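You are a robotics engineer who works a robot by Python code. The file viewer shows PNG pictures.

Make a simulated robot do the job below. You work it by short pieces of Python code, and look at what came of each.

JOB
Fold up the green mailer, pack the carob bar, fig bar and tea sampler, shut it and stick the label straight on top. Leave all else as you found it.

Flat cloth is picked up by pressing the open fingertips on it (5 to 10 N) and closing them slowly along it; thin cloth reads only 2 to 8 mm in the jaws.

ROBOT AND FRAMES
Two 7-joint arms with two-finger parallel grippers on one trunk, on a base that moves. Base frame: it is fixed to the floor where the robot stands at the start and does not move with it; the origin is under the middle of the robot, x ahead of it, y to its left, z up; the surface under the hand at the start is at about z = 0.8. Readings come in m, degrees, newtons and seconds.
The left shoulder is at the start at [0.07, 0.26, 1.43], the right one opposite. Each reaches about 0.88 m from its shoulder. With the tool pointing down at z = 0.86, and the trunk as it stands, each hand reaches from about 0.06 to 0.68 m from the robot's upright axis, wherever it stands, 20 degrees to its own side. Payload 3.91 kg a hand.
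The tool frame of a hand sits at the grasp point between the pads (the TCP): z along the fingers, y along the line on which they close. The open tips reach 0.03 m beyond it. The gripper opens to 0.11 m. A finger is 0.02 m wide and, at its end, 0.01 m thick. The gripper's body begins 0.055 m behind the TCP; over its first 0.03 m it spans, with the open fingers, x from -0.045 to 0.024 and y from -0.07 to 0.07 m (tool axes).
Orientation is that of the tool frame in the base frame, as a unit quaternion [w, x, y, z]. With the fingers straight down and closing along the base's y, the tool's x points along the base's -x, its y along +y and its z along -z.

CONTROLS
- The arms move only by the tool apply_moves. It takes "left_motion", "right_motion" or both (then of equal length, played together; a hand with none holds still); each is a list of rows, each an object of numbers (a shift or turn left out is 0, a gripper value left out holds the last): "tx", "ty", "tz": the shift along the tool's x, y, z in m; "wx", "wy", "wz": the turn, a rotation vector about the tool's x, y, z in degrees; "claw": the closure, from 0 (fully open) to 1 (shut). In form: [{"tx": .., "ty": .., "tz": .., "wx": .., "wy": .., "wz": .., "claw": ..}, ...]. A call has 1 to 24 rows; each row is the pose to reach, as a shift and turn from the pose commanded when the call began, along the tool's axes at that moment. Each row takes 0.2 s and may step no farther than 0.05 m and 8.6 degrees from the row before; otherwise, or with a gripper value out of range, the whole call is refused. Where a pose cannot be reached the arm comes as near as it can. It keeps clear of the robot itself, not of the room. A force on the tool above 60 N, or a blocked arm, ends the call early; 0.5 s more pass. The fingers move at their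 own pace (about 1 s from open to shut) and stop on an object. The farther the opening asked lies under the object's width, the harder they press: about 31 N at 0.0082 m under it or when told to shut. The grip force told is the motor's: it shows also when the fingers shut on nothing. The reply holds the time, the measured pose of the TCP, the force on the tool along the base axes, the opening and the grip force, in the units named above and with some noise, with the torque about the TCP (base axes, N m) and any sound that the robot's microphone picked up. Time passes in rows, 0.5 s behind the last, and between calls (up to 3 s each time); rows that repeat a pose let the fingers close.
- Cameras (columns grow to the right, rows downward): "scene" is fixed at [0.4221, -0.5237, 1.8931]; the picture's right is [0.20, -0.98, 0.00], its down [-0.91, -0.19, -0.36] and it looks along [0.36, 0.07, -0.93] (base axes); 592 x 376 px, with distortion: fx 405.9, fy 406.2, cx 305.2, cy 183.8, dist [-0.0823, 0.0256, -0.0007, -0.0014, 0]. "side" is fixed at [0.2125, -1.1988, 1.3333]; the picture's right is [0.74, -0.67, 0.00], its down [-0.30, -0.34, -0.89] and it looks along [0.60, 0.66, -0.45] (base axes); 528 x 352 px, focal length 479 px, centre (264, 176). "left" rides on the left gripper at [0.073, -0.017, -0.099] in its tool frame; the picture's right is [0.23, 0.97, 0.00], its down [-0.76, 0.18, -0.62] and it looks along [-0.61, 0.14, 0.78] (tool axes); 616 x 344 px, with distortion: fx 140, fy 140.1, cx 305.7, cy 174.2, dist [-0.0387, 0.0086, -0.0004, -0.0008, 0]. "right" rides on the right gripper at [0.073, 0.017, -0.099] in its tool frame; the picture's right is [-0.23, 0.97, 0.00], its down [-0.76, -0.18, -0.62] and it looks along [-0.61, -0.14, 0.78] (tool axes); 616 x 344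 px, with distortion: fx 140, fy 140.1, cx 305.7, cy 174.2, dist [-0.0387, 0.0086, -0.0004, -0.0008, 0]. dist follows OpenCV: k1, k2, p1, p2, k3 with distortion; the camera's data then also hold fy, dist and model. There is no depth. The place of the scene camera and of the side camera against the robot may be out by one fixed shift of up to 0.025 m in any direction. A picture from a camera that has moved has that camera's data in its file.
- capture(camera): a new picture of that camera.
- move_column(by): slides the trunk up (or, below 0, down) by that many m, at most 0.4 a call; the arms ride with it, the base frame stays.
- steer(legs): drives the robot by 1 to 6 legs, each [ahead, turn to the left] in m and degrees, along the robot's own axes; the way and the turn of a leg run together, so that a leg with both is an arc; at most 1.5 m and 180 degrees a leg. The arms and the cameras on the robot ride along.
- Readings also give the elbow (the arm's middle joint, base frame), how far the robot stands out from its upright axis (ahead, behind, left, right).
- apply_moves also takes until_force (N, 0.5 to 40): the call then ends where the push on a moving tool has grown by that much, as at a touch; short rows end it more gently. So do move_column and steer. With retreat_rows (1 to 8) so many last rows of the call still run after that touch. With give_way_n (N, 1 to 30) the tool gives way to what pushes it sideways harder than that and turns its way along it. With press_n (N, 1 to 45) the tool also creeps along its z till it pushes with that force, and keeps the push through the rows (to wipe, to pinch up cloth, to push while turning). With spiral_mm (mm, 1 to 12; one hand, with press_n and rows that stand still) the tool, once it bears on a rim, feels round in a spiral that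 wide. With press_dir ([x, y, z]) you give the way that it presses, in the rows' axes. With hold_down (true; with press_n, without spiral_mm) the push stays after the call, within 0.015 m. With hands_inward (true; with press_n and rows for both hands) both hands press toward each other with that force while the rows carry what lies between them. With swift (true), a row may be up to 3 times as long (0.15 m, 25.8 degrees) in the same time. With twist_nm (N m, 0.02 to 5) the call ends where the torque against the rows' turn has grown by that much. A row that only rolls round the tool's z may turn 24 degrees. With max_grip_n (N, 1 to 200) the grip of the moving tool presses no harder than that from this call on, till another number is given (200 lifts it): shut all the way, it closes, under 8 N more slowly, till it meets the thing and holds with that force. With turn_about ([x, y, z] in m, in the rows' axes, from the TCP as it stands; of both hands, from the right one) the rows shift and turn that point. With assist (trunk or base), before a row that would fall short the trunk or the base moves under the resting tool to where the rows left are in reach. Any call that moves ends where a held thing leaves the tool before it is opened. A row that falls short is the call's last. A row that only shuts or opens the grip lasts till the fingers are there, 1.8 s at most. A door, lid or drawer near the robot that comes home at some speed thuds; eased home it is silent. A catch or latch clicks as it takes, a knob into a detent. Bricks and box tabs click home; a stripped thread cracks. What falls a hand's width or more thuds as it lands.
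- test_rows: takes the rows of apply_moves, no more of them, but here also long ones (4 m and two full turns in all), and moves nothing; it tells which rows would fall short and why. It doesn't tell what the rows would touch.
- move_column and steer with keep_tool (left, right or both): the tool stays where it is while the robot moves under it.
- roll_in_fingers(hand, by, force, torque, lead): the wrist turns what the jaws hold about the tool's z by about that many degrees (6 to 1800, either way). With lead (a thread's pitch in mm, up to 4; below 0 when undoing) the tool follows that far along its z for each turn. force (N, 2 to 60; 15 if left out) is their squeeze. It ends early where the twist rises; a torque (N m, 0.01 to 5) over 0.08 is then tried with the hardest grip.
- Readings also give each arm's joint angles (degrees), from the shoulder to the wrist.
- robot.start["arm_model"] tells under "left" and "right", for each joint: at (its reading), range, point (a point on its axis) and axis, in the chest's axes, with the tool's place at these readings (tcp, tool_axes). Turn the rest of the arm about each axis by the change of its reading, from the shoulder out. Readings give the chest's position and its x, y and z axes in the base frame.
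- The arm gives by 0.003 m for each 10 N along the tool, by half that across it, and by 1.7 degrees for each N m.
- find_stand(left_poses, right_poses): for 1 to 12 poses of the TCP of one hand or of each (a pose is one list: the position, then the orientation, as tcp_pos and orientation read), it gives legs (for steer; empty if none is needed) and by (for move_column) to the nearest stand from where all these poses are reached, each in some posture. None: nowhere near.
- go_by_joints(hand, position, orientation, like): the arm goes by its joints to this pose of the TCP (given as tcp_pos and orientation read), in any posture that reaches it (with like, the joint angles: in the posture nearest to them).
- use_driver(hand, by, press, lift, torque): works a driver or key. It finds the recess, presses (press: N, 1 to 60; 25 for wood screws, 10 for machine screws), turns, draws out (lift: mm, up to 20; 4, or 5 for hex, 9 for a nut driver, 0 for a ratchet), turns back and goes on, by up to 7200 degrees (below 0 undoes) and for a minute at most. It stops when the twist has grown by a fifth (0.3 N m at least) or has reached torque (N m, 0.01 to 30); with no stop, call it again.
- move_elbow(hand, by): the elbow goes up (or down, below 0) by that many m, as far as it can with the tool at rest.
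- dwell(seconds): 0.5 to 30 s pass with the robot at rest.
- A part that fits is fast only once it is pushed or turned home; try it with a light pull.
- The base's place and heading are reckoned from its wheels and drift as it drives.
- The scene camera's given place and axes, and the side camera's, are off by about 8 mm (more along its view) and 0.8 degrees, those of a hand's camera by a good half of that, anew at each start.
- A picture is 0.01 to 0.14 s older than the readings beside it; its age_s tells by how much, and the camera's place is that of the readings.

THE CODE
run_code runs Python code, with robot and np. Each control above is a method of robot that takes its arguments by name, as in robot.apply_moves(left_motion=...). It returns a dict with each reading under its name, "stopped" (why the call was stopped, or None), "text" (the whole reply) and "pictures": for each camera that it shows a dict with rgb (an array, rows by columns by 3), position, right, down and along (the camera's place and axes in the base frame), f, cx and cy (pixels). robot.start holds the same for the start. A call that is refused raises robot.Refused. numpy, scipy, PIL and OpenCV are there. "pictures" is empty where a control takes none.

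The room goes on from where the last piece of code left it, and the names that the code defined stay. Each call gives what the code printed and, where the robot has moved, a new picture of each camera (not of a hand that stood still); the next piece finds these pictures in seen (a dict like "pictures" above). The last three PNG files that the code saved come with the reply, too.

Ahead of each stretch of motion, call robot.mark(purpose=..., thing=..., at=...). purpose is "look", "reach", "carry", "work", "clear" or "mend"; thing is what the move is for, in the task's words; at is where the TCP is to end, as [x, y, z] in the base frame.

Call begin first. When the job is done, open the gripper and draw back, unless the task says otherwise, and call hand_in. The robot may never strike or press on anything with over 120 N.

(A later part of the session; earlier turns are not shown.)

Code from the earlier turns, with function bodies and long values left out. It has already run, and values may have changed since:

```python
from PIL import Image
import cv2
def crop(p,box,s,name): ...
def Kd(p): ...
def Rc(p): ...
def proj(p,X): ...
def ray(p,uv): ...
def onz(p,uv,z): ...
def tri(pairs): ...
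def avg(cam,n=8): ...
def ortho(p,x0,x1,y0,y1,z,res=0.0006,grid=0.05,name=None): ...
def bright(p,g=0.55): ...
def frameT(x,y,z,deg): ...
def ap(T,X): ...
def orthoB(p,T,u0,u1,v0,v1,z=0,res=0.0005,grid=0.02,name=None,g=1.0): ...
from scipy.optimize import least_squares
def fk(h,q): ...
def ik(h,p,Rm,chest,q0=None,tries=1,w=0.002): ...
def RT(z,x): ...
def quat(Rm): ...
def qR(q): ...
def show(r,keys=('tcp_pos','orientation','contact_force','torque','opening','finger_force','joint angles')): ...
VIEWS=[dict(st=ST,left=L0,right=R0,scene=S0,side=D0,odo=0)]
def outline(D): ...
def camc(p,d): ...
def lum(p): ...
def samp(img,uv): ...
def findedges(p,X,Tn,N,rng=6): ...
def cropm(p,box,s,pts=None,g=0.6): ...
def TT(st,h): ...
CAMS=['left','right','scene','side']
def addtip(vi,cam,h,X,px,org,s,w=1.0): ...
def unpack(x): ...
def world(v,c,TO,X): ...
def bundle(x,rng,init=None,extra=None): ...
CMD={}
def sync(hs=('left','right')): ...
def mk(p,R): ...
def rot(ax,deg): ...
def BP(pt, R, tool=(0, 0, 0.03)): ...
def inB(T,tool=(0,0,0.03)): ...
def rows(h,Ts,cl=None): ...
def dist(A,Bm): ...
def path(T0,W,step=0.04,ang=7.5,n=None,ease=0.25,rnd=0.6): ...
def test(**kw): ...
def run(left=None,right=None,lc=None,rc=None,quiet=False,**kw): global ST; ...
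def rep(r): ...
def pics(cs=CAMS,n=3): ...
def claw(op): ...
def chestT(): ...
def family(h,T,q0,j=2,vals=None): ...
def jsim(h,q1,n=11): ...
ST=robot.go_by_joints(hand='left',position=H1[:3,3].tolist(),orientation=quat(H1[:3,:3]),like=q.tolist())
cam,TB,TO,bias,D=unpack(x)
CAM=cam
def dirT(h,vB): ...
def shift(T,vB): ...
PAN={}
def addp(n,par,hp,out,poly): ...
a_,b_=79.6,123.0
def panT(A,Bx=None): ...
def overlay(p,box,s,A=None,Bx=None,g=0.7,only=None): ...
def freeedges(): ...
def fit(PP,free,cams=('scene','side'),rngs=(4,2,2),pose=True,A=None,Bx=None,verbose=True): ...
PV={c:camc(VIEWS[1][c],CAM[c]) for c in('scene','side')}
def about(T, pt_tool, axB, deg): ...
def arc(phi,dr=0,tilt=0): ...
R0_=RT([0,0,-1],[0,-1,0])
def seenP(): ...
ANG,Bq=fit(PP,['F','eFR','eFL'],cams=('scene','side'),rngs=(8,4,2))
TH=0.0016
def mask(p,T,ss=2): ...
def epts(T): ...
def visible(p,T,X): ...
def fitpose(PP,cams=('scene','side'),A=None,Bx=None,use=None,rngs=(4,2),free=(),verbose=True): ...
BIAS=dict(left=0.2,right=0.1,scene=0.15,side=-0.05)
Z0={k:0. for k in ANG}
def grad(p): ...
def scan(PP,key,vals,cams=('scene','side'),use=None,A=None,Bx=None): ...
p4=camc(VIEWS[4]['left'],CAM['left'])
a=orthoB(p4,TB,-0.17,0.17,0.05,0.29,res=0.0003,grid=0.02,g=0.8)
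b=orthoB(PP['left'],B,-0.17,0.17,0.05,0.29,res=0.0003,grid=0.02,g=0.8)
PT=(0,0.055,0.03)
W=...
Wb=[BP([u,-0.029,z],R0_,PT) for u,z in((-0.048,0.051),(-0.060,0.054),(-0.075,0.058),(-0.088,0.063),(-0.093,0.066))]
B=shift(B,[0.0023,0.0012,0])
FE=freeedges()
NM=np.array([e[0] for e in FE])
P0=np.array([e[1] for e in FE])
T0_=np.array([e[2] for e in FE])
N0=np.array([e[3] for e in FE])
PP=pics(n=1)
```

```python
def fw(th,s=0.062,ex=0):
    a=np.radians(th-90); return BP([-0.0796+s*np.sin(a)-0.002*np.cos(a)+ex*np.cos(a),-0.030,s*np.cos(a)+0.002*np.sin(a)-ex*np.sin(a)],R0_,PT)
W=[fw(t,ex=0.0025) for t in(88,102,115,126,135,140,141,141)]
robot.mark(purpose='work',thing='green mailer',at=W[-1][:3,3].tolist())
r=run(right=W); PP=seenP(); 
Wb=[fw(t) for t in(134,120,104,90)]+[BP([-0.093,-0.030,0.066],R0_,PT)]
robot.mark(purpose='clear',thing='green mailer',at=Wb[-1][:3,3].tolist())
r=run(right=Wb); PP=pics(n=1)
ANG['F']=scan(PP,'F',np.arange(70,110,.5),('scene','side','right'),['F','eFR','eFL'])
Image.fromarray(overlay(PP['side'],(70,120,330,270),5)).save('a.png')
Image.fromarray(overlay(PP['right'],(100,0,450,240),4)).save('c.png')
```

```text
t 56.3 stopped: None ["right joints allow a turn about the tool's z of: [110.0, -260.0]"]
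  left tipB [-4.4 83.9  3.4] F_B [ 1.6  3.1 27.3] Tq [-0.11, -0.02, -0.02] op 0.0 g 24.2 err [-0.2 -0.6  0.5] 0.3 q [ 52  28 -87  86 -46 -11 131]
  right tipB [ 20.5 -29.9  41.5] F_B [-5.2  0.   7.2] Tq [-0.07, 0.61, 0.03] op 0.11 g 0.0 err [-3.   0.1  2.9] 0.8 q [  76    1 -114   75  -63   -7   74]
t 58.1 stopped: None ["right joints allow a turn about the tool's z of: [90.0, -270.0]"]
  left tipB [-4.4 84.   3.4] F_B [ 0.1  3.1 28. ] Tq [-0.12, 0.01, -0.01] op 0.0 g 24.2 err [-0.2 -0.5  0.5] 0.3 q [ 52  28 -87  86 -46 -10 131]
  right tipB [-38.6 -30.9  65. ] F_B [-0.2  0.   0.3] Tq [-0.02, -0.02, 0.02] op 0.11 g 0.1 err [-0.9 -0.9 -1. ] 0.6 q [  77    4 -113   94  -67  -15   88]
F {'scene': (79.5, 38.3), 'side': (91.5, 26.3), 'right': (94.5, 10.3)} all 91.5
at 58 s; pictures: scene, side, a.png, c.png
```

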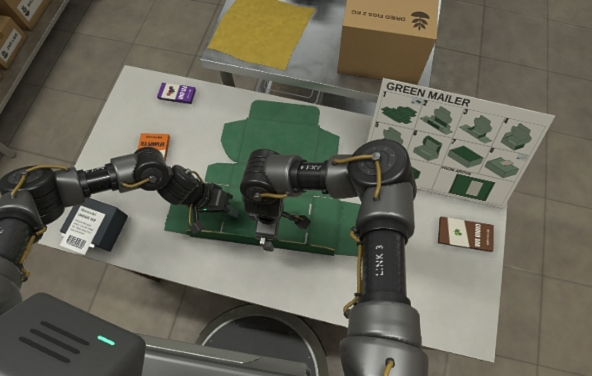

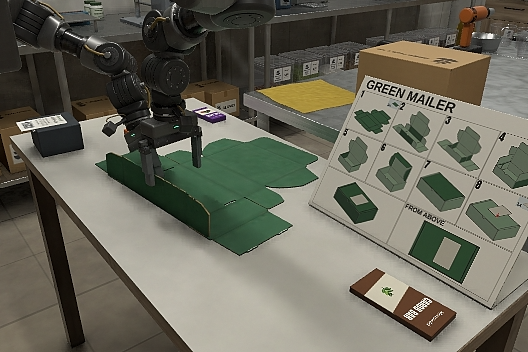

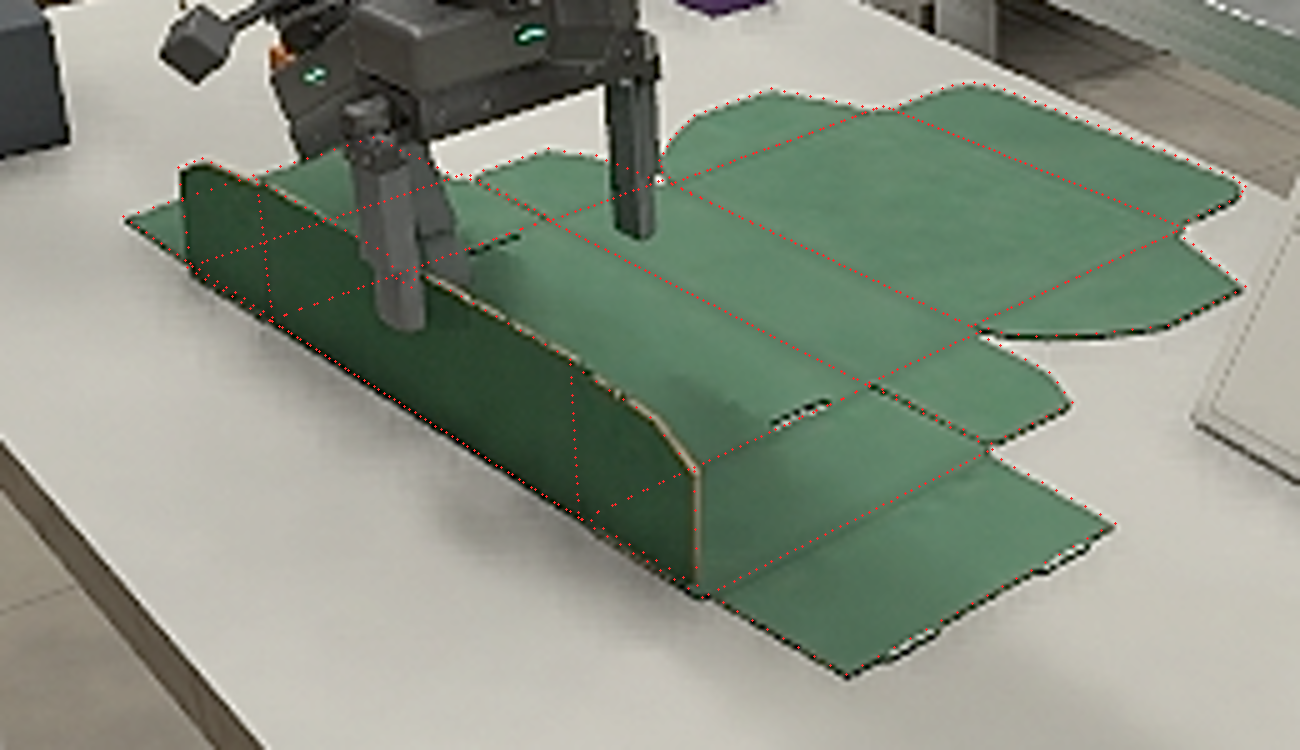

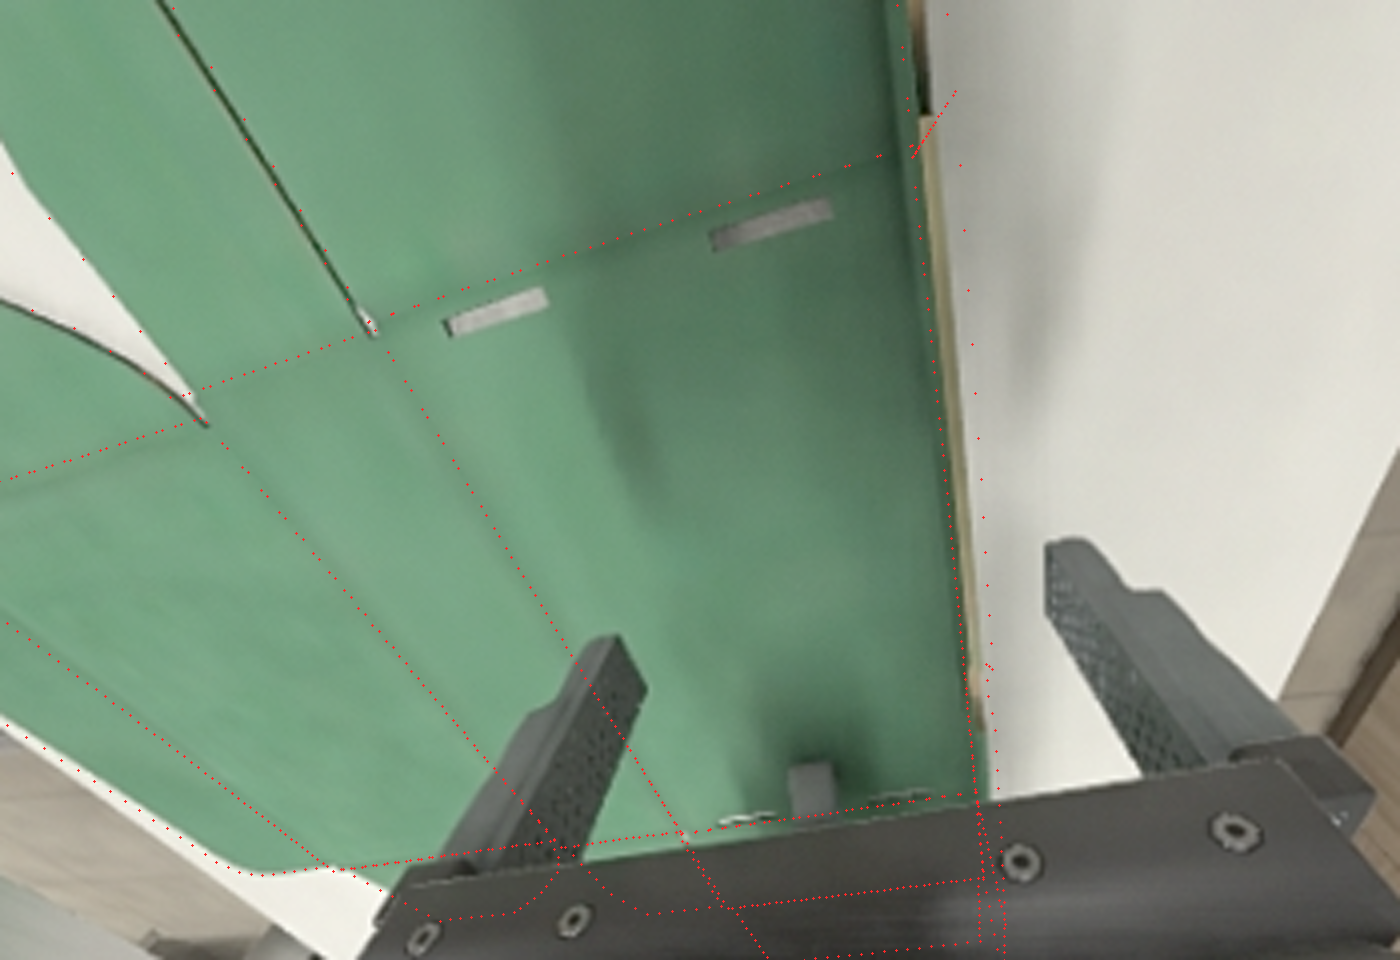

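```python
ANG['F']=92.5
def boxpts(x0,x1,y0,y1,z0,z1,d=0.007):
    g=[np.linspace(a,b,max(2,int(np.ceil((b-a)/d))+1)) for a,b in((x0,x1),(y0,y1),(z0,z1))]
    P=np.stack(np.meshgrid(*g,indexing='ij'),-1).reshape(-1,3)
    return P[np.any(np.isclose(P,[x0,y0,z0])|np.isclose(P,[x1,y1,z1]),1)]
def sph(c,r,n):
    i=np.arange(n)+.5; ph=np.arccos(1-2*i/n); th=np.pi*(1+5**.5)*i
    return np.array(c)+r*np.c_[np.cos(th)*np.sin(ph),np.sin(th)*np.sin(ph),np.cos(ph)]
def handpts(h,op):
    s=-1 if h=='left' else 1; o=op/2; G={}
    G['f+']=np.vstack([boxpts(-.01,.01,o,o+.01,.005,.03,.005),boxpts(-.011,.011,o,o+.015,-.055,.005,.006)]); G['f-']=G['f+']*[1,-1,1]
    G['body']=np.vstack([boxpts(-.024,.024,-.062,.062,-.07,-.055),boxpts(-.045,.024,-.062,.062,-.105,-.066),[[.04*np.cos(a),.04*np.sin(a),z] for a in np.linspace(0,6.28,30) for z in np.arange(-.145,-.1,.008)]])
    G['wrist']=sph([0,0,-.19],.063,700)
    G['cam']=np.vstack([sph([.082,s*.019,-.111],.021,110),np.linspace([.07,s*.016,-.12],[.035,0,-.135],6)])
    return G
def pdist(poly,Q):
    A_=poly;B_=np.roll(poly,-1,0); E=B_-A_; d=Q[:,None,:2]-A_
    t=np.clip(np.sum(d*E,-1)/np.sum(E*E,-1),0,1); dd=np.linalg.norm(d-t[...,None]*E,axis=-1).min(1)
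    y=Q[:,1:2]; cr=((A_[:,1]>y)!=(B_[:,1]>y))&(Q[:,0:1]<A_[:,0]+(y-A_[:,1])*E[:,0]/np.where(abs(E[:,1])<1e-12,1e-12,E[:,1]))
    dd[cr.sum(1)%2==1]=0; return np.hypot(dd,np.maximum(0,abs(Q[:,2]+.001)-.001))
PS=pics(('scene','side'),1); PS0={c:camc(VIEWS[0][c],CAM[c]) for c in('scene','side')}
CARD=[tri([(PS0['scene'],a),(PS0['side'],b)])[0] for a,b in(((382.9,77.4),(365.2,74.6)),((501.6,208.3),(491.2,308.6)),((358.7,175.1),(308,203.6)))]
print('card',CARD,ap(np.linalg.inv(B),np.array(CARD)))
ex=CARD[1]-CARD[2];ey=CARD[0]-CARD[2];CL=(np.linalg.norm(ex),np.linalg.norm(ey));CT=mk(CARD[2],RT(np.cross(ex,ey),ex));CPOLY=np.array([[0,0],[CL[0],0],CL,[0,CL[1]]])
def clear(h,T,op,A=None,lim=0.012,skip=(),other=None):
    TP=panT(A or ANG); out=[]
    for g,P in handpts(h,op).items():
        X=ap(T,P)
        if X[:,2].min()<0.8+lim and (g,'table') not in skip: out.append((g,'table',round((X[:,2].min()-0.8)*1000)))
        for n in PAN:
            if (g,n) in skip or n in skip: continue
            d=pdist(PAN[n][3],ap(np.linalg.inv(TP[n]),X)).min()
            if d<lim: out.append((g,n,round(d*1000)))
        d=pdist(CPOLY,ap(np.linalg.inv(CT),X)).min()
        if d<0.03: out.append((g,'card',round(d*1000)))
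        if other is not None:
            from scipy.spatial import cKDTree
            d=cKDTree(ap(other[1],np.vstack(list(handpts(other[0],other[2]).values())))).query(X)[0].min()
            if d<0.025: out.append((g,'hand',round(d*1000)))
    return out
pts=np.vstack([ap(TT(ST,h),np.vstack(list(handpts(h,ST[h+'_opening']).values()))[::3]) for h in('left','right')])
im=cropm(PS['side'],(80,20,230,200),6)
for a in proj(PS['side'],pts): cv2.circle(im,(int((a[0]-80+.5)*6),int((a[1]-20+.5)*6)),1,(255,40,40),-1)
Image.fromarray(im).save('a.png')
def wingpose(s,K,lid,w,uu=0.238,dep=0.022,xs=-1,pitch=0):
    A=dict(ANG); n='wL' if s>0 else 'wR'; A.update({'K':K,'lid':lid,n:w}); Tw=panT(A)[n]
    R=rot([0,0,1],s*pitch)@RT([0,-s,0],[xs,0,0])
    return Tw@mk(np.array([uu,s*(0.1125+dep),-0.001])-R@[0,0,.03],R),A
seq=[(0,0,85),(20,0,80),(45,-3,68),(70,-8,50),(95,-14,28),(115,-20,12),(132,-24,4)]
for h,s in(('right',-1),('left',1)):
  for xs in(-1,1):
    ch=chestT(); ch[2,3]=1.26; q=np.array(ST[h+'_joint angles']); print(h,xs)
    for K,l,w in seq:
        T,A=wingpose(s,K,l,w,xs=xs); q,e,m=ik(h,T[:3,3],T[:3,:3],ch,q0=q,w=0.02)
        print('  ',K,q.round(0),round(e,1),round(m),clear(h,T,0.002,A,skip=('wR','wL')))
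```

```text
card [array([ 1.038 , -0.6016,  1.0647]), array([ 0.8686, -1.0139,  0.8008]), array([ 0.8866, -0.5965,  0.8031])] [[ 0.3094 -0.2594  0.2632]
 [ 0.114  -0.6601 -0.0007]
 [ 0.1586 -0.2447  0.0016]]
right -1
   0 [  80.   -9. -146.   19.  -44.   47.  145.] 11.9 1 []
   20 [  91.   14. -120.   70.  -43.   -1.  147.] 0.1 25 []
   45 [  90.   33. -120.  101.  -19.  -28.  134.] 0.0 27 []
   70 [  77.   47. -119.  110.   18.  -19.   94.] 0.0 28 []
   95 [  70.   50. -122.  101.   35.   15.   75.] 0.0 25 []
   115 [  68.   48. -124.   92.   39.   37.   66.] 0.0 23 []
   132 [  68.   47. -129.   89.   42.   45.   53.] 0.0 18 []
right 1
   0 [  80.   -9. -146.   19.  -44.   47.  -35.] 11.9 1 []
   20 [  97.   10. -135.   72.  -32.    4.  -23.] 0.0 12 []
   45 [  99.   27. -135.  101.   -9.  -27.  -38.] 0.0 12 []
   70 [  86.   43. -135.  109.   28.  -21.  -82.] 0.0 12 []
   95 [  77.   46. -137.  100.   47.   12. -101.] 0.0 10 []
   115 [  74.   44. -139.   90.   53.   33. -108.] 0.0 8 []
   132 [  73.   42. -142.   87.   57.   41. -120.] 0.0 5 []
left -1
   0 [  80.  -10. -146.   19.  -44.   46.  148.] 9.9 1 []
   20 [  97.    9. -134.   73.  -34.    2.  161.] 0.0 11 []
   45 [  99.   25. -135.  103.  -11.  -31.  147.] 0.0 12 []
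   70 [  85.   40. -135.  112.   30.  -27.   97.] 0.0 12 []
   95 [  77.   44. -137.  104.   48.    6.   77.] 0.0 10 []
   115 [  74.   42. -140.   95.   53.   27.   68.] 0.0 7 []
   132 [  74.   40. -144.   92.   56.   35.   56.] 0.0 3 []
left 1
   0 [  80.  -10. -146.   20.  -44.   46.  -32.] 9.9 1 []
   20 [  95.   10. -130.   73.  -36.    1.  -22.] 0.0 17 []
   45 [  97.   26. -131.  103.  -14.  -31.  -35.] 0.0 16 []
   70 [  83.   42. -131.  112.   27.  -27.  -84.] 0.0 16 []
   95 [  75.   46. -134.  104.   45.    7. -104.] 0.0 13 []
   115 [  73.   44. -136.   95.   50.   28. -113.] 0.0 11 []
   132 [  73.   42. -140.   92.   52.   36. -125.] 0.0 7 []
at 58 s; pictures: a.png
```

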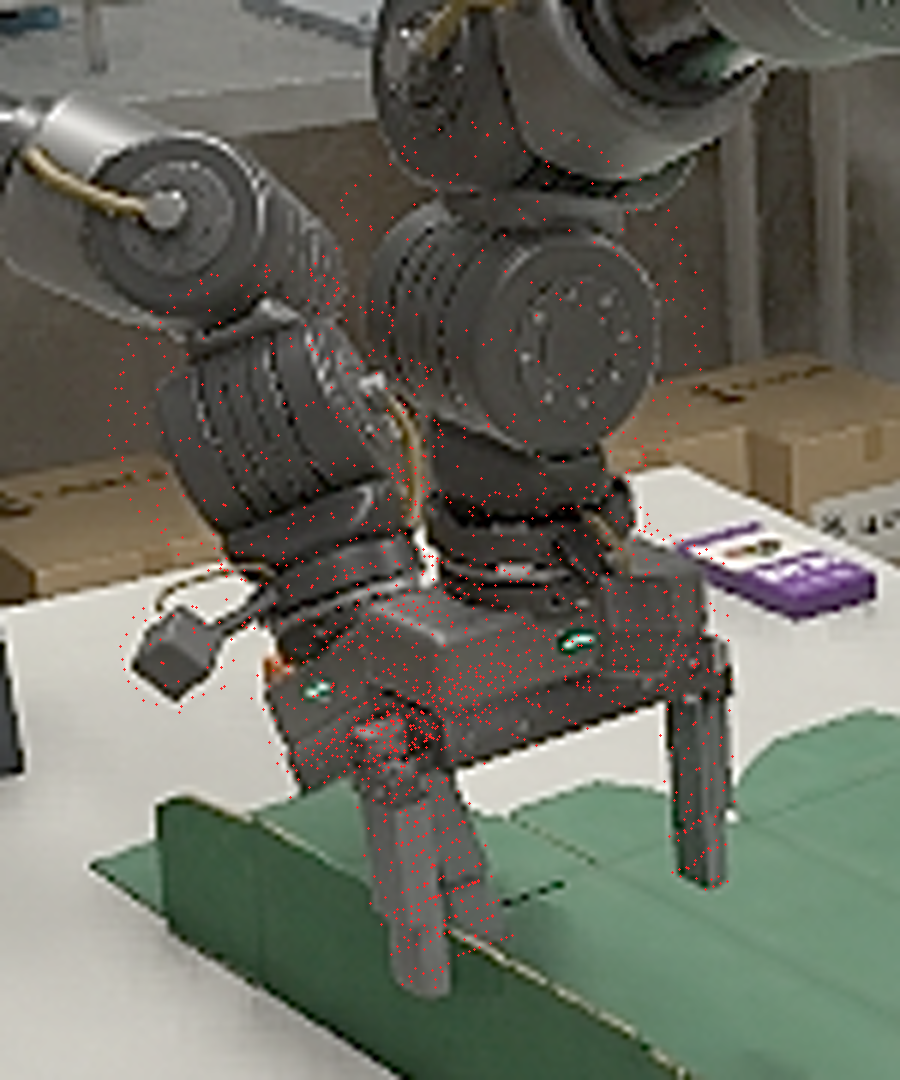

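```python
def holdpose(u,v,tv,tu,yaw=0,z=0.0,s=1):
    R=rot([0,1,0],-tu)@rot([1,0,0],-s*tv)@rot([0,0,1],yaw)@RT([0,0,-1],[-1,0,0])
    low=min((R@np.array([a,b,0]))[2] for a in(-.01,.01) for b in(-.01,.01))
    return BP([u,v,z-low],R)
print(holdpose(0,0,30,10)[:3,2])
for lidang in(-12,-20):
  A=dict(ANG,K=133,lid=lidang); res=[]
  for u in(-0.045,-0.035,-0.025):
    for v in(0.095,0.105):
        for tv in(30,38,44):
            for tu in(0,6):
                c=clear('left',holdpose(u,v,tv,tu),0,A,lim=0.02,skip=('floor',('f+','table'),('f-','table'),('f+','sL'),('f-','sL')))
                res.append((min([a[2] for a in c]+[20]),u,v,tv,tu,c))
  res.sort(key=lambda a:-a[0]); print(lidang,*res[:3],sep='\n')
for cz,pitch in((1.24,0),(1.21,0),(1.24,5),(1.21,5)):
    ch=chestT(); ch[2,3]=cz
    R=rot([0,1,0],-pitch)@rot([1,0,0],1.6)@RT([0,0,-1],[-1,0,0]); T=BP([0.234,-0.183,0],R,(0,-.055,.03))
    T2,_=wingpose(-1,0,0,85,uu=.234,pitch=pitch)
    print(cz,pitch,T[:3,2].round(2),T2[:3,2].round(2),ik('right',T[:3,3],T[:3,:3],ch,q0=[80,5,-115,50,-60,20,140],w=.02),ik('right',T2[:3,3],T2[:3,:3],ch,q0=[80,5,-115,50,-60,20,140],w=.02),clear('right',T,.11,skip=('wR','lid')))
    T=holdpose(0.20,0.05,25,10); print('   ',ik('left',T[:3,3],T[:3,:3],ch,q0=ST['left_joint angles'],w=.02))
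```

```text
[ 0.182  -0.4894 -0.8529]
-12
(0, -0.045, 0.095, 30, 0, [('body', 'F', 16), ('body', 'lid', 0), ('body', 'eFL', 8), ('body', 'wL', 0), ('wrist', 'wL', 0)])
(0, -0.045, 0.095, 30, 6, [('f+', 'F', 17), ('f+', 'eFL', 14), ('f-', 'F', 13), ('f-', 'eFL', 14), ('body', 'F', 12), ('body', 'lid', 0), ('body', 'eFL', 1), ('body', 'wL', 0), ('wrist', 'wL', 1)])
(0, -0.045, 0.095, 38, 0, [('body', 'F', 19), ('body', 'lid', 0), ('body', 'eFL', 8), ('body', 'wL', 0), ('wrist', 'wL', 2)])
-20
(1, -0.045, 0.095, 38, 6, [('f+', 'F', 18), ('f+', 'eFL', 14), ('f-', 'F', 15), ('f-', 'eFL', 14), ('body', 'F', 16), ('body', 'lid', 7), ('body', 'eFL', 1), ('body', 'wL', 1), ('wrist', 'wL', 8)])
(1, -0.045, 0.095, 44, 6, [('f+', 'F', 19), ('f+', 'eFL', 14), ('f-', 'F', 16), ('f-', 'eFL', 14), ('body', 'F', 19), ('body', 'lid', 12), ('body', 'eFL', 1), ('body', 'wL', 2)])
(1, -0.045, 0.105, 30, 6, [('f+', 'F', 19), ('f+', 'eFL', 14), ('f-', 'F', 15), ('f-', 'eFL', 14), ('body', 'F', 17), ('body', 'lid', 4), ('body', 'eFL', 1), ('body', 'wL', 1), ('wrist', 'wL', 3)])
1.24 0 [-0.    0.03 -1.  ] [-0.01  0.09 -1.  ] (array([  80.599 ,   -9.5131, -146.5   ,   19.8131,  -47.5733,   44.4631,  142.673 ]), np.float64(11.692822348036291), np.float64(0.500000143188629)) (array([  82.5738,   -9.3956, -146.5   ,   20.5547,  -46.3206,   48.2891,  144.1255]), np.float64(6.808456960988853), np.float64(0.5000000176582091)) [('f+', 'table', 5), ('f-', 'table', 1)]
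    (array([ 72.6503,  10.3544, -89.2402,  51.9683, -54.1018,   1.4669, 127.0503]), np.float64(0.017592738458957004), np.float64(29.898194288037466))
1.21 0 [-0.    0.03 -1.  ] [-0.01  0.09 -1.  ] (array([  83.8648,   -9.615 , -146.5   ,   21.3898,  -50.4653,   46.5751,  141.6947]), np.float64(7.67267273805014), np.float64(0.5000000126910606)) (array([  85.8869,   -9.4374, -146.5   ,   22.237 ,  -49.0111,   50.3484,  143.2577]), np.float64(3.3180592277632948), np.float64(0.5000000040789416)) [('f+', 'table', 5), ('f-', 'table', 1)]
    (array([ 74.8833,  11.787 , -87.4405,  55.9591, -57.178 ,   0.3958, 129.4929]), np.float64(0.015065989270081506), np.float64(26.822029385733885))
1.24 5 [ 0.09  0.03 -1.  ] [ 0.08  0.09 -0.99] (array([  82.0299,   -8.5138, -145.2472,   24.6745,  -46.1047,   39.2598,  144.9094]), np.float64(0.05236262434537037), np.float64(1.7527730011734661)) (array([  84.2504,   -6.3344, -136.1538,   27.4233,  -50.6079,   35.5284,  140.3586]), np.float64(0.037796742359147234), np.float64(10.846239799773798)) [('f+', 'table', 4), ('f-', 'table', 0)]
    (array([ 72.6503,  10.3544, -89.2402,  51.9683, -54.1018,   1.4669, 127.0503]), np.float64(0.017592738458957004), np.float64(29.898194288037466))
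1.21 5 [ 0.09  0.03 -1.  ] [ 0.08  0.09 -0.99] (array([  85.572 ,   -6.718 , -137.494 ,   28.1707,  -53.2865,   34.7971,  139.5545]), np.float64(0.03715834642259455), np.float64(9.505985144977984)) (array([  87.5467,   -4.5102, -130.2413,   31.0216,  -56.0637,   32.0474,  137.2671]), np.float64(0.02658051431095781), np.float64(16.75870691138124)) [('f+', 'table', 4), ('f-', 'table', 0)]
    (array([ 74.8833,  11.787 , -87.4405,  55.9591, -57.178 ,   0.3958, 129.4929]), np.float64(0.015065989270081506), np.float64(26.822029385733885))
at 58 s; pictures: none, as the robot has not moved
```

```python
res=[]
for w in(0,-15):
  A=dict(ANG,K=133,lid=-22,wL=w)
  for u in(-0.045,-0.035):
    for v in(0.112,0.13,0.15):
        for tv in(38,45,50):
            for tu in(0,4):
                c=clear('left',holdpose(u,v,tv,tu),0,A,lim=0.02,skip=('floor',('f+','table'),('f-','table'),('f+','sL'),('f-','sL')))
                res.append((min([a[2] for a in c]+[20]),w,u,v,tv,tu,c))
for v in(0.112,0.13,0.15):
    print(*sorted([a for a in res if a[3]==v],key=lambda a:-a[0])[:2],sep='\n')
ch=chestT(); ch[2,3]=1.21
for T in(holdpose(-.04,.112,45,0),holdpose(0,.05,25,10),holdpose(0,.05,30,15)): print(ik('left',T[:3,3],T[:3,:3],ch,q0=ST['left_joint angles'],w=.02))
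for K,l,w in seq[:5]:
    T,A=wingpose(-1,K,l,w); print(K,clear('left',holdpose(0,.05,30,15),0,A,skip=('floor',('f+','table'),('f-','table')),other=('right',T,0.002)))
```

```text
(10, -15, -0.035, 0.112, 50, 4, [('body', 'table', 15), ('body', 'eFL', 14), ('body', 'iL', 14), ('body', 'wL', 10)])
(8, -15, -0.045, 0.112, 45, 0, [('body', 'eFL', 8), ('body', 'wL', 8)])
(14, -15, -0.035, 0.13, 50, 4, [('body', 'table', 15), ('body', 'eFL', 15), ('body', 'iL', 14), ('body', 'wL', 15)])
(11, -15, -0.035, 0.13, 45, 4, [('body', 'eFL', 16), ('body', 'wL', 11)])
(19, -15, -0.045, 0.15, 45, 0, [('body', 'wL', 19)])
(17, -15, -0.045, 0.15, 38, 4, [('f+', 'eFL', 18), ('f-', 'eFL', 17), ('body', 'eFL', 19), ('body', 'wL', 20)])
(array([ 54.47  ,  45.953 , -79.1059, 112.7182, -45.1696,  -3.55  , 142.853 ]), np.float64(0.004314394680412533), np.float64(29.146993154833808))
(array([ 66.3613,  26.0708, -85.3916, 110.2223, -62.7991, -26.2065, 160.6173]), np.float64(0.012200239111927302), np.float64(11.382652988323656))
(array([ 62.1117,  30.214 , -83.7681, 113.6552, -55.0744, -30.5068, 151.9463]), np.float64(0.01044158460928972), np.float64(20.05371910302958))
0 []
20 []
45 []
70 []
95 []
at 58 s; pictures: none, as the robot has not moved
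```

```python
sync(['left'])
RW=rot([0,1,0],-4)@rot([1,0,0],1.7)@RT([0,0,-1],[-1,0,0]); PM=(0,-0.055,0.03)
TR1=BP([0.236,-0.183,0.018],RW,PM); TL1=holdpose(0.215,0.045,25,10,z=0.018)
Rp=path(CMD['right'],[shift(CMD['right'],[0.005,-0.005,0.04]),shift(TR1,[0,0,0.14])],n=18)
Lp=path(CMD['left'],[shift(CMD['left'],[0.003,0,0.04]),shift(TL1,[0,0,0.14])],n=18)
print([(i,clear('right',a,.11,other=('left',b,0))) for i,(a,b) in enumerate(zip(Rp,Lp)) if clear('right',a,.11,other=('left',b,0))])
t=test(left=Lp,right=Rp)
if 'every row' in t['text']:
    robot.mark(purpose='reach',thing='green mailer',at=TR1[:3,3].tolist())
    r=run(left=Lp,right=Rp)
    ST=robot.move_column(by=-0.14); CMD['left']=TL1; CMD['right']=TR1; rep(ST); print(ST['chest position'])
```

```text
[]
every row is in reach
t 62.8 stopped: None ["left joints allow a turn about the tool's z of: [340.0, -140.0]", "right joints allow a turn about the tool's z of: [40.0, -320.0]"]
  left tipB [215.   43.7 148.2] F_B [ 0.3  0.1 -0.2] Tq [-0.02, 0.03, 0.04] op 0.0 g 24.6 err [  0.2  -1.6 -15.5] 0.8 q [ 76   8 -86  49 -59   1 126]
  right tipB [ 234.3 -127.1  161.1] F_B [-0.4 -0.3  0.7] Tq [0.02, 0.0, -0.02] op 0.11 g 0.1 err [-1.7  0.7  1.5] 0.5 q [  84   -9 -129   17  -65   33  126]
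t 65.2 stopped: None []
  left tipB [215.8  43.1  10. ] F_B [ 0.9 -0.6  0. ] Tq [0.02, -0.02, 0.01] op 0.0 g 24.3 err [  1.   -2.3 -13.7] 0.9 q [ 76   8 -87  49 -59   2 127]
  right tipB [ 235.9 -128.5   21. ] F_B [ 0.2  0.6 -0.5] Tq [-0.03, -0.02, 0.0] op 0.11 g 0.1 err [-0.1 -0.7  1.4] 0.5 q [  84   -9 -129   17  -65   33  126]
[0.2473, -0.3716, 1.2125]
at 65 s; pictures: scene, right, left, side
```

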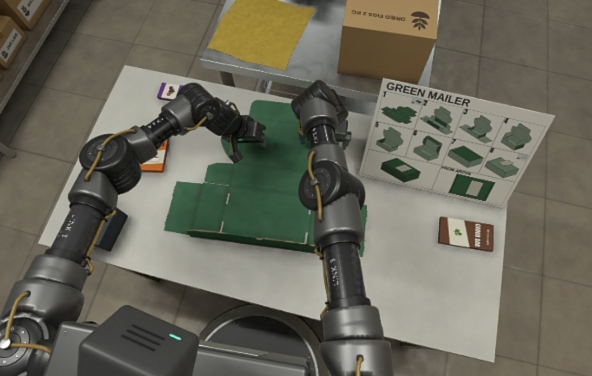

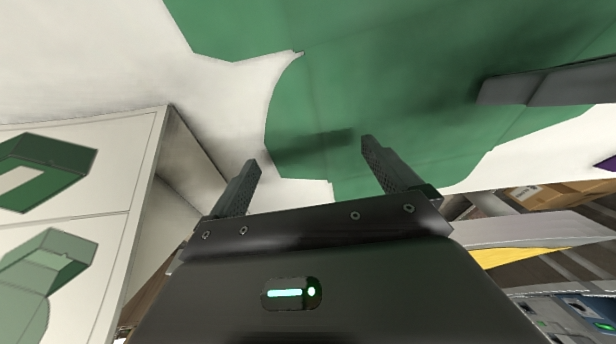

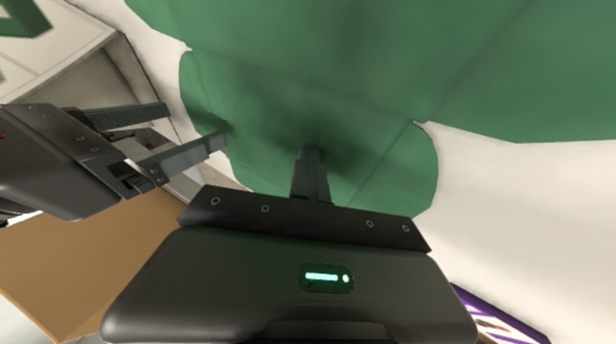

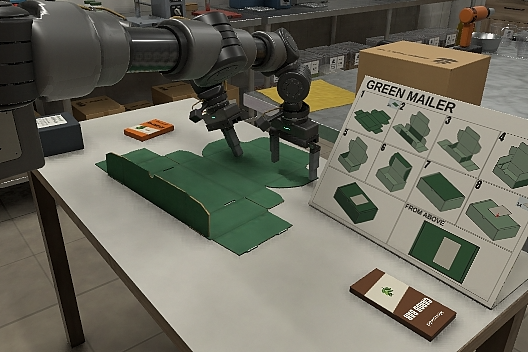

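```python
sync(['left'])
PP=pics(n=1)
for c in(('right',),('left',),('scene','side')): A2,Bq=fitpose(PP,c,use=['wR','wL','tuck','eKR','eKL','iR','iL','lid'])
Image.fromarray(overlay(PP['right'],(180,20,440,230),5)).save('c.png')
TR2=shift(TR1,[0,0,-0.021])
test(right=path(CMD['right'],[TR2],n=4)+[shift(TR2,[0,0.01,0.02])]);
robot.mark(purpose='work',thing='green mailer',at=shift(CMD['left'],[0,0,-0.005])[:3,3].tolist())
r=run(left=[CMD['left']]*4,press_n=24,hold_down=True,press_dir=dirT('left',[0,0,-1]))
```

```text
('right',) shift [-1.14 -2.3   0.58] {} med 1.05 mean 0.41 [35]
('left',) shift [-1.18  1.07  0.11] {} med 0.34 mean 0.66 [31]
('scene', 'side') shift [-1.46 -1.4   0.01] {} med 0.5 mean -0.18 [55, 80]
every row is in reach
t 66.3 stopped: None ["left joints allow a turn about the tool's z of: [340.0, -140.0]"]
  left tipB [214.2  42.7   3.6] F_B [-1.8  1.9 21.6] Tq [-0.11, 0.15, -0.02] op 0.0 g 24.0 err [0. 0. 0.] 0.0 q [ 75   8 -88  47 -58   3 125]
  right tipB [ 233.5 -128.1   22.3] F_B [-0.2 -0.8 -0.7] Tq [-0.01, -0.02, -0.04] op 0.11 g 0.1 err [-2.5 -0.2  2.7] 0.2 q [  84   -9 -132   17  -63   35  128]
at 66 s; pictures: scene, left, side, c.png
```

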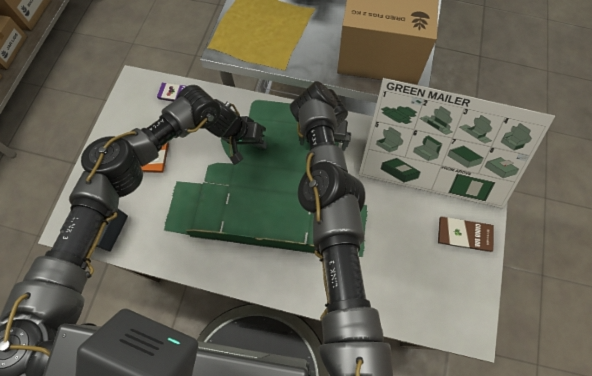

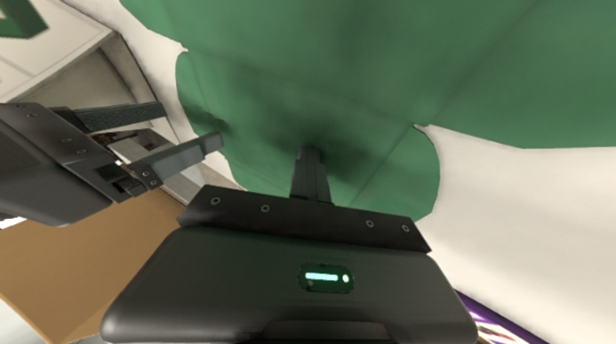

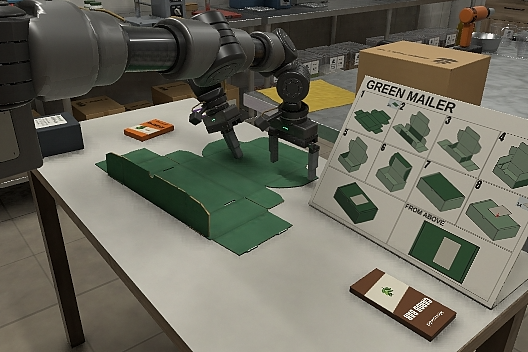

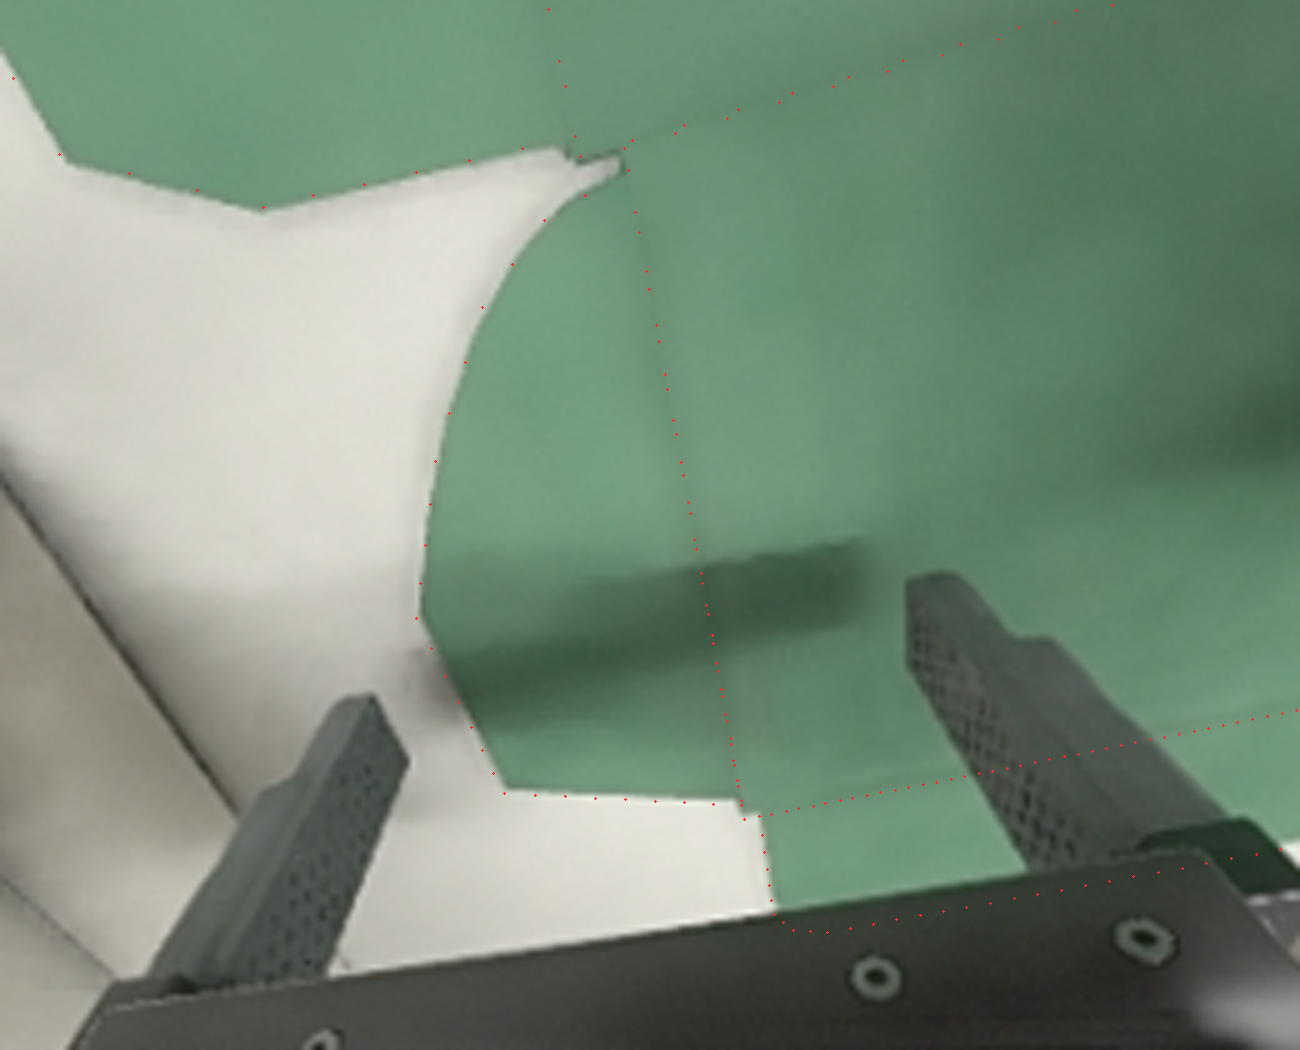

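```python
T0=CMD['right']; TR2=shift(T0,[0.002,0.002,-0.0215])
robot.mark(purpose='reach',thing='green mailer',at=TR2[:3,3].tolist())
r=run(right=path(T0,[TR2],n=6,ease=1.0)+[TR2]*2)
print(inB(TT(ST,'right'),(0.01,-.055,.03))*1000,inB(TT(ST,'right'),(-0.01,-.055,.03))*1000,inB(TT(ST,'right'),(0.01,.055,.03))*1000)
```

```text
t 68.2 stopped: None ["right joints allow a turn about the tool's z of: [40.0, -320.0]"]
  left tipB [214.2  42.7   3.6] F_B [-2.7  2.2 23.8] Tq [-0.08, 0.16, -0.03] op 0.0 g 23.8 err [0. 0. 0.] 0.0 q [ 75   8 -87  47 -58   3 126]
  right tipB [ 235.6 -126.2    1.2] F_B [-0.5  0.   0. ] Tq [-0.05, 0.01, -0.03] op 0.11 g 0.1 err [-2.4 -0.3  3.1] 0.2 q [  83  -10 -141   19  -55   41  136]
[ 225.8421 -181.231    -1.2712] [ 245.7887 -181.2093    0.1888] [225.4684 -71.2864   2.2013]
at 68 s; pictures: scene, right, side
```

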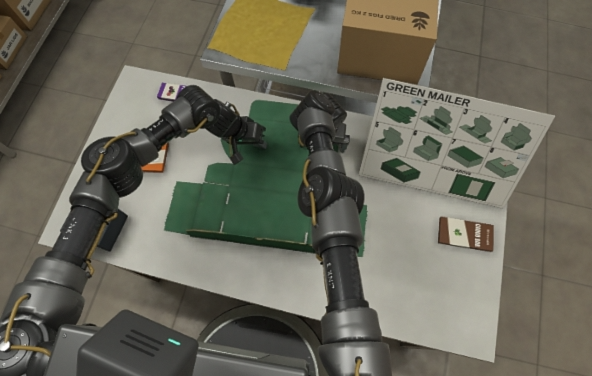

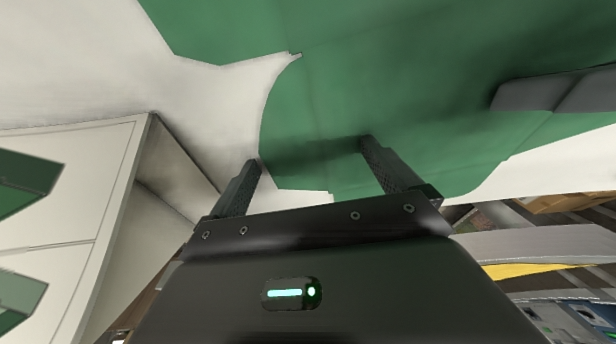

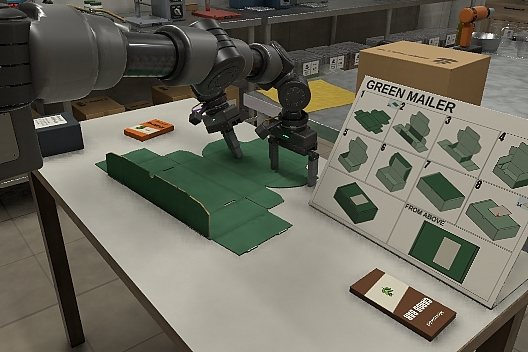

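```python
T0=CMD['right']
robot.mark(purpose='work',thing='green mailer',at=T0[:3,3].tolist())
r=run(right=[shift(T0,[0,0.0003*k,-0.0002*k]) for k in range(1,6)],rc=claw(0.08),max_grip_n=4.5)
op=ST['right_opening'];print(inB(TT(ST,'right'),(0.01,-op/2,.03))*1000)
```

```text
t 74.2 stopped: None ["right joints allow a turn about the tool's z of: [40.0, -320.0]"]
  left tipB [214.2  42.6   3.6] F_B [-2.   4.6 24.8] Tq [-0.04, 0.17, -0.05] op 0.0 g 24.0 err [ 0.1 -0.1  0. ] 0.2 q [ 75   8 -87  47 -58   3 126]
  right tipB [ 236.6 -130.6    0.1] F_B [  1.1 -11.7   3.1] Tq [-0.24, -0.01, 0.12] op 0.0851 g 5.3 err [-1.5 -5.8  3. ] 0.6 q [  83  -10 -140   18  -56   40  136]
[ 226.5786 -173.0693   -1.6745]
at 74 s; pictures: scene, right, side
```

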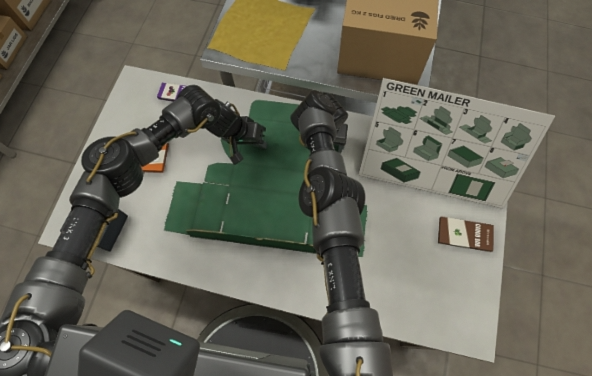

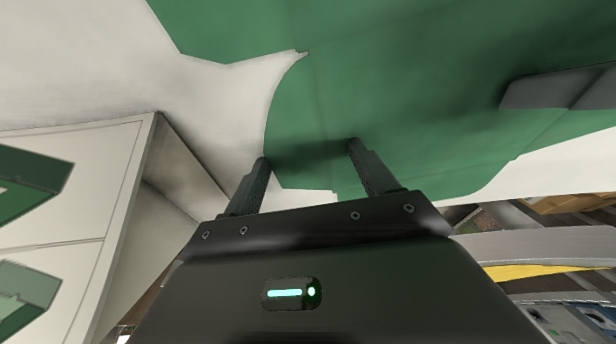

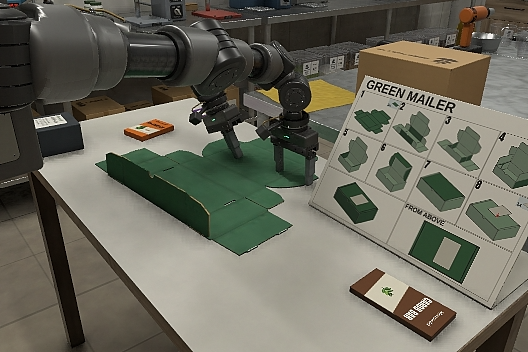

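```python
TF0=CMD['right'].copy(); CP=np.array([0,-0.0425,0.03]); Rw=0.064
def arcv(phi,dr=0,tilt=0,s=-1,dz=0):
    a=np.radians(phi); return shift(about(TF0,CP,[1,0,0],-s*tilt),[0,-s*(Rw-(Rw-dr)*np.cos(a)),(Rw-dr)*np.sin(a)+dz])
W=[arcv(8,0,3),arcv(18,0.0005,6),arcv(29,0.001,8),arcv(40,0.001,8),arcv(51,0.002,8),arcv(62,0.004,7),arcv(72,0.008,6),arcv(80,0.012,5)]
print([(inB(w,CP)*1000).round(0) for w in W])
robot.mark(purpose='work',thing='green mailer',at=W[-1][:3,3].tolist())
r=run(right=W)
op=ST['right_opening'];print(inB(TT(ST,'right'),(0,-op/2,.03))*1000)
```

```text
[array([ 238., -166.,    5.]), array([ 238., -163.,   15.]), array([ 238., -158.,   26.]), array([ 238., -151.,   36.]), array([ 238., -142.,   44.]), array([ 238., -131.,   49.]), array([ 238., -120.,   49.]), array([ 238., -112.,   47.])]
t 76.9 stopped: None ["right joints allow a turn about the tool's z of: [40.0, -330.0]"]
  left tipB [214.2  42.6   3.7] F_B [-2.2  2.5 23.4] Tq [-0.11, 0.14, -0.04] op 0.0 g 24.0 err [ 0.1 -0.   0. ] 0.2 q [ 75   8 -87  47 -58   3 126]
  right tipB [235.  -70.8  54.7] F_B [0.  0.1 0.2] Tq [-0.05, 0.04, 0.0] op 0.0812 g 0.1 err [-3.1 -1.   2.6] 0.4 q [  88  -11 -130   22  -61   37  134]
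[ 235.2498 -111.1413   49.9328]
at 77 s; pictures: scene, right, side
```

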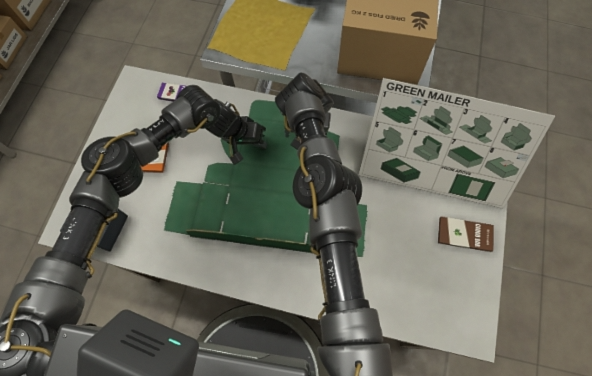

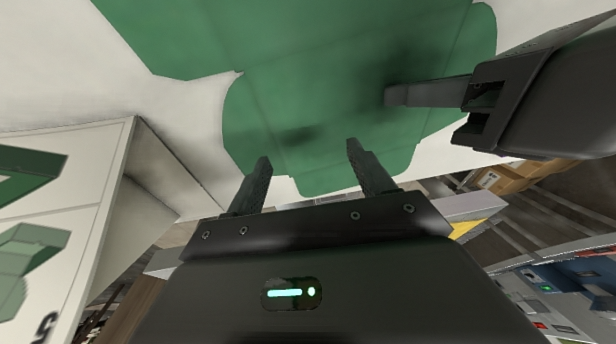

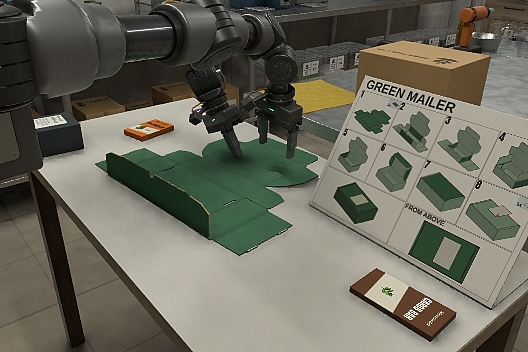

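```python
PP=pics(n=2)
ANG['wR']=6
for c in(('right',),('left',),('scene','side')): A2,Bq=fitpose(PP,c,use=['wR','wL','tuck','eKR','eKL','iR','iL','lid'],free=['wR'],rngs=(6,3,2))
ANG['wR']=A2['wR']
Image.fromarray(overlay(PP['right'],(130,20,440,230),4,ANG,Bq)).save('c.png')
Image.fromarray(np.vstack([overlay(PP['side'],(220,130,330,200),10,ANG,Bq),cropm(PV['side'],(220,130,330,200),10,g=.7)])).save('a.png')
Image.fromarray(overlay(PP['left'],(120,20,340,230),5,ANG,Bq)).save('b.png')
```

```text
('right',) shift [ 1.01 -1.35  0.31] {'wR': (3.6, 10)} med 0.6 mean 0.56 [40]
('left',) shift [ 0.42 -0.58 -0.02] {'wR': (4.0, 13)} med 0.29 mean 0.4 [34]
('scene', 'side') shift [-1.31 -1.33  0.03] {'wR': (2.4, 12)} med 0.49 mean -0.2 [61, 84]
at 77 s; pictures: c.png, a.png, b.png
```

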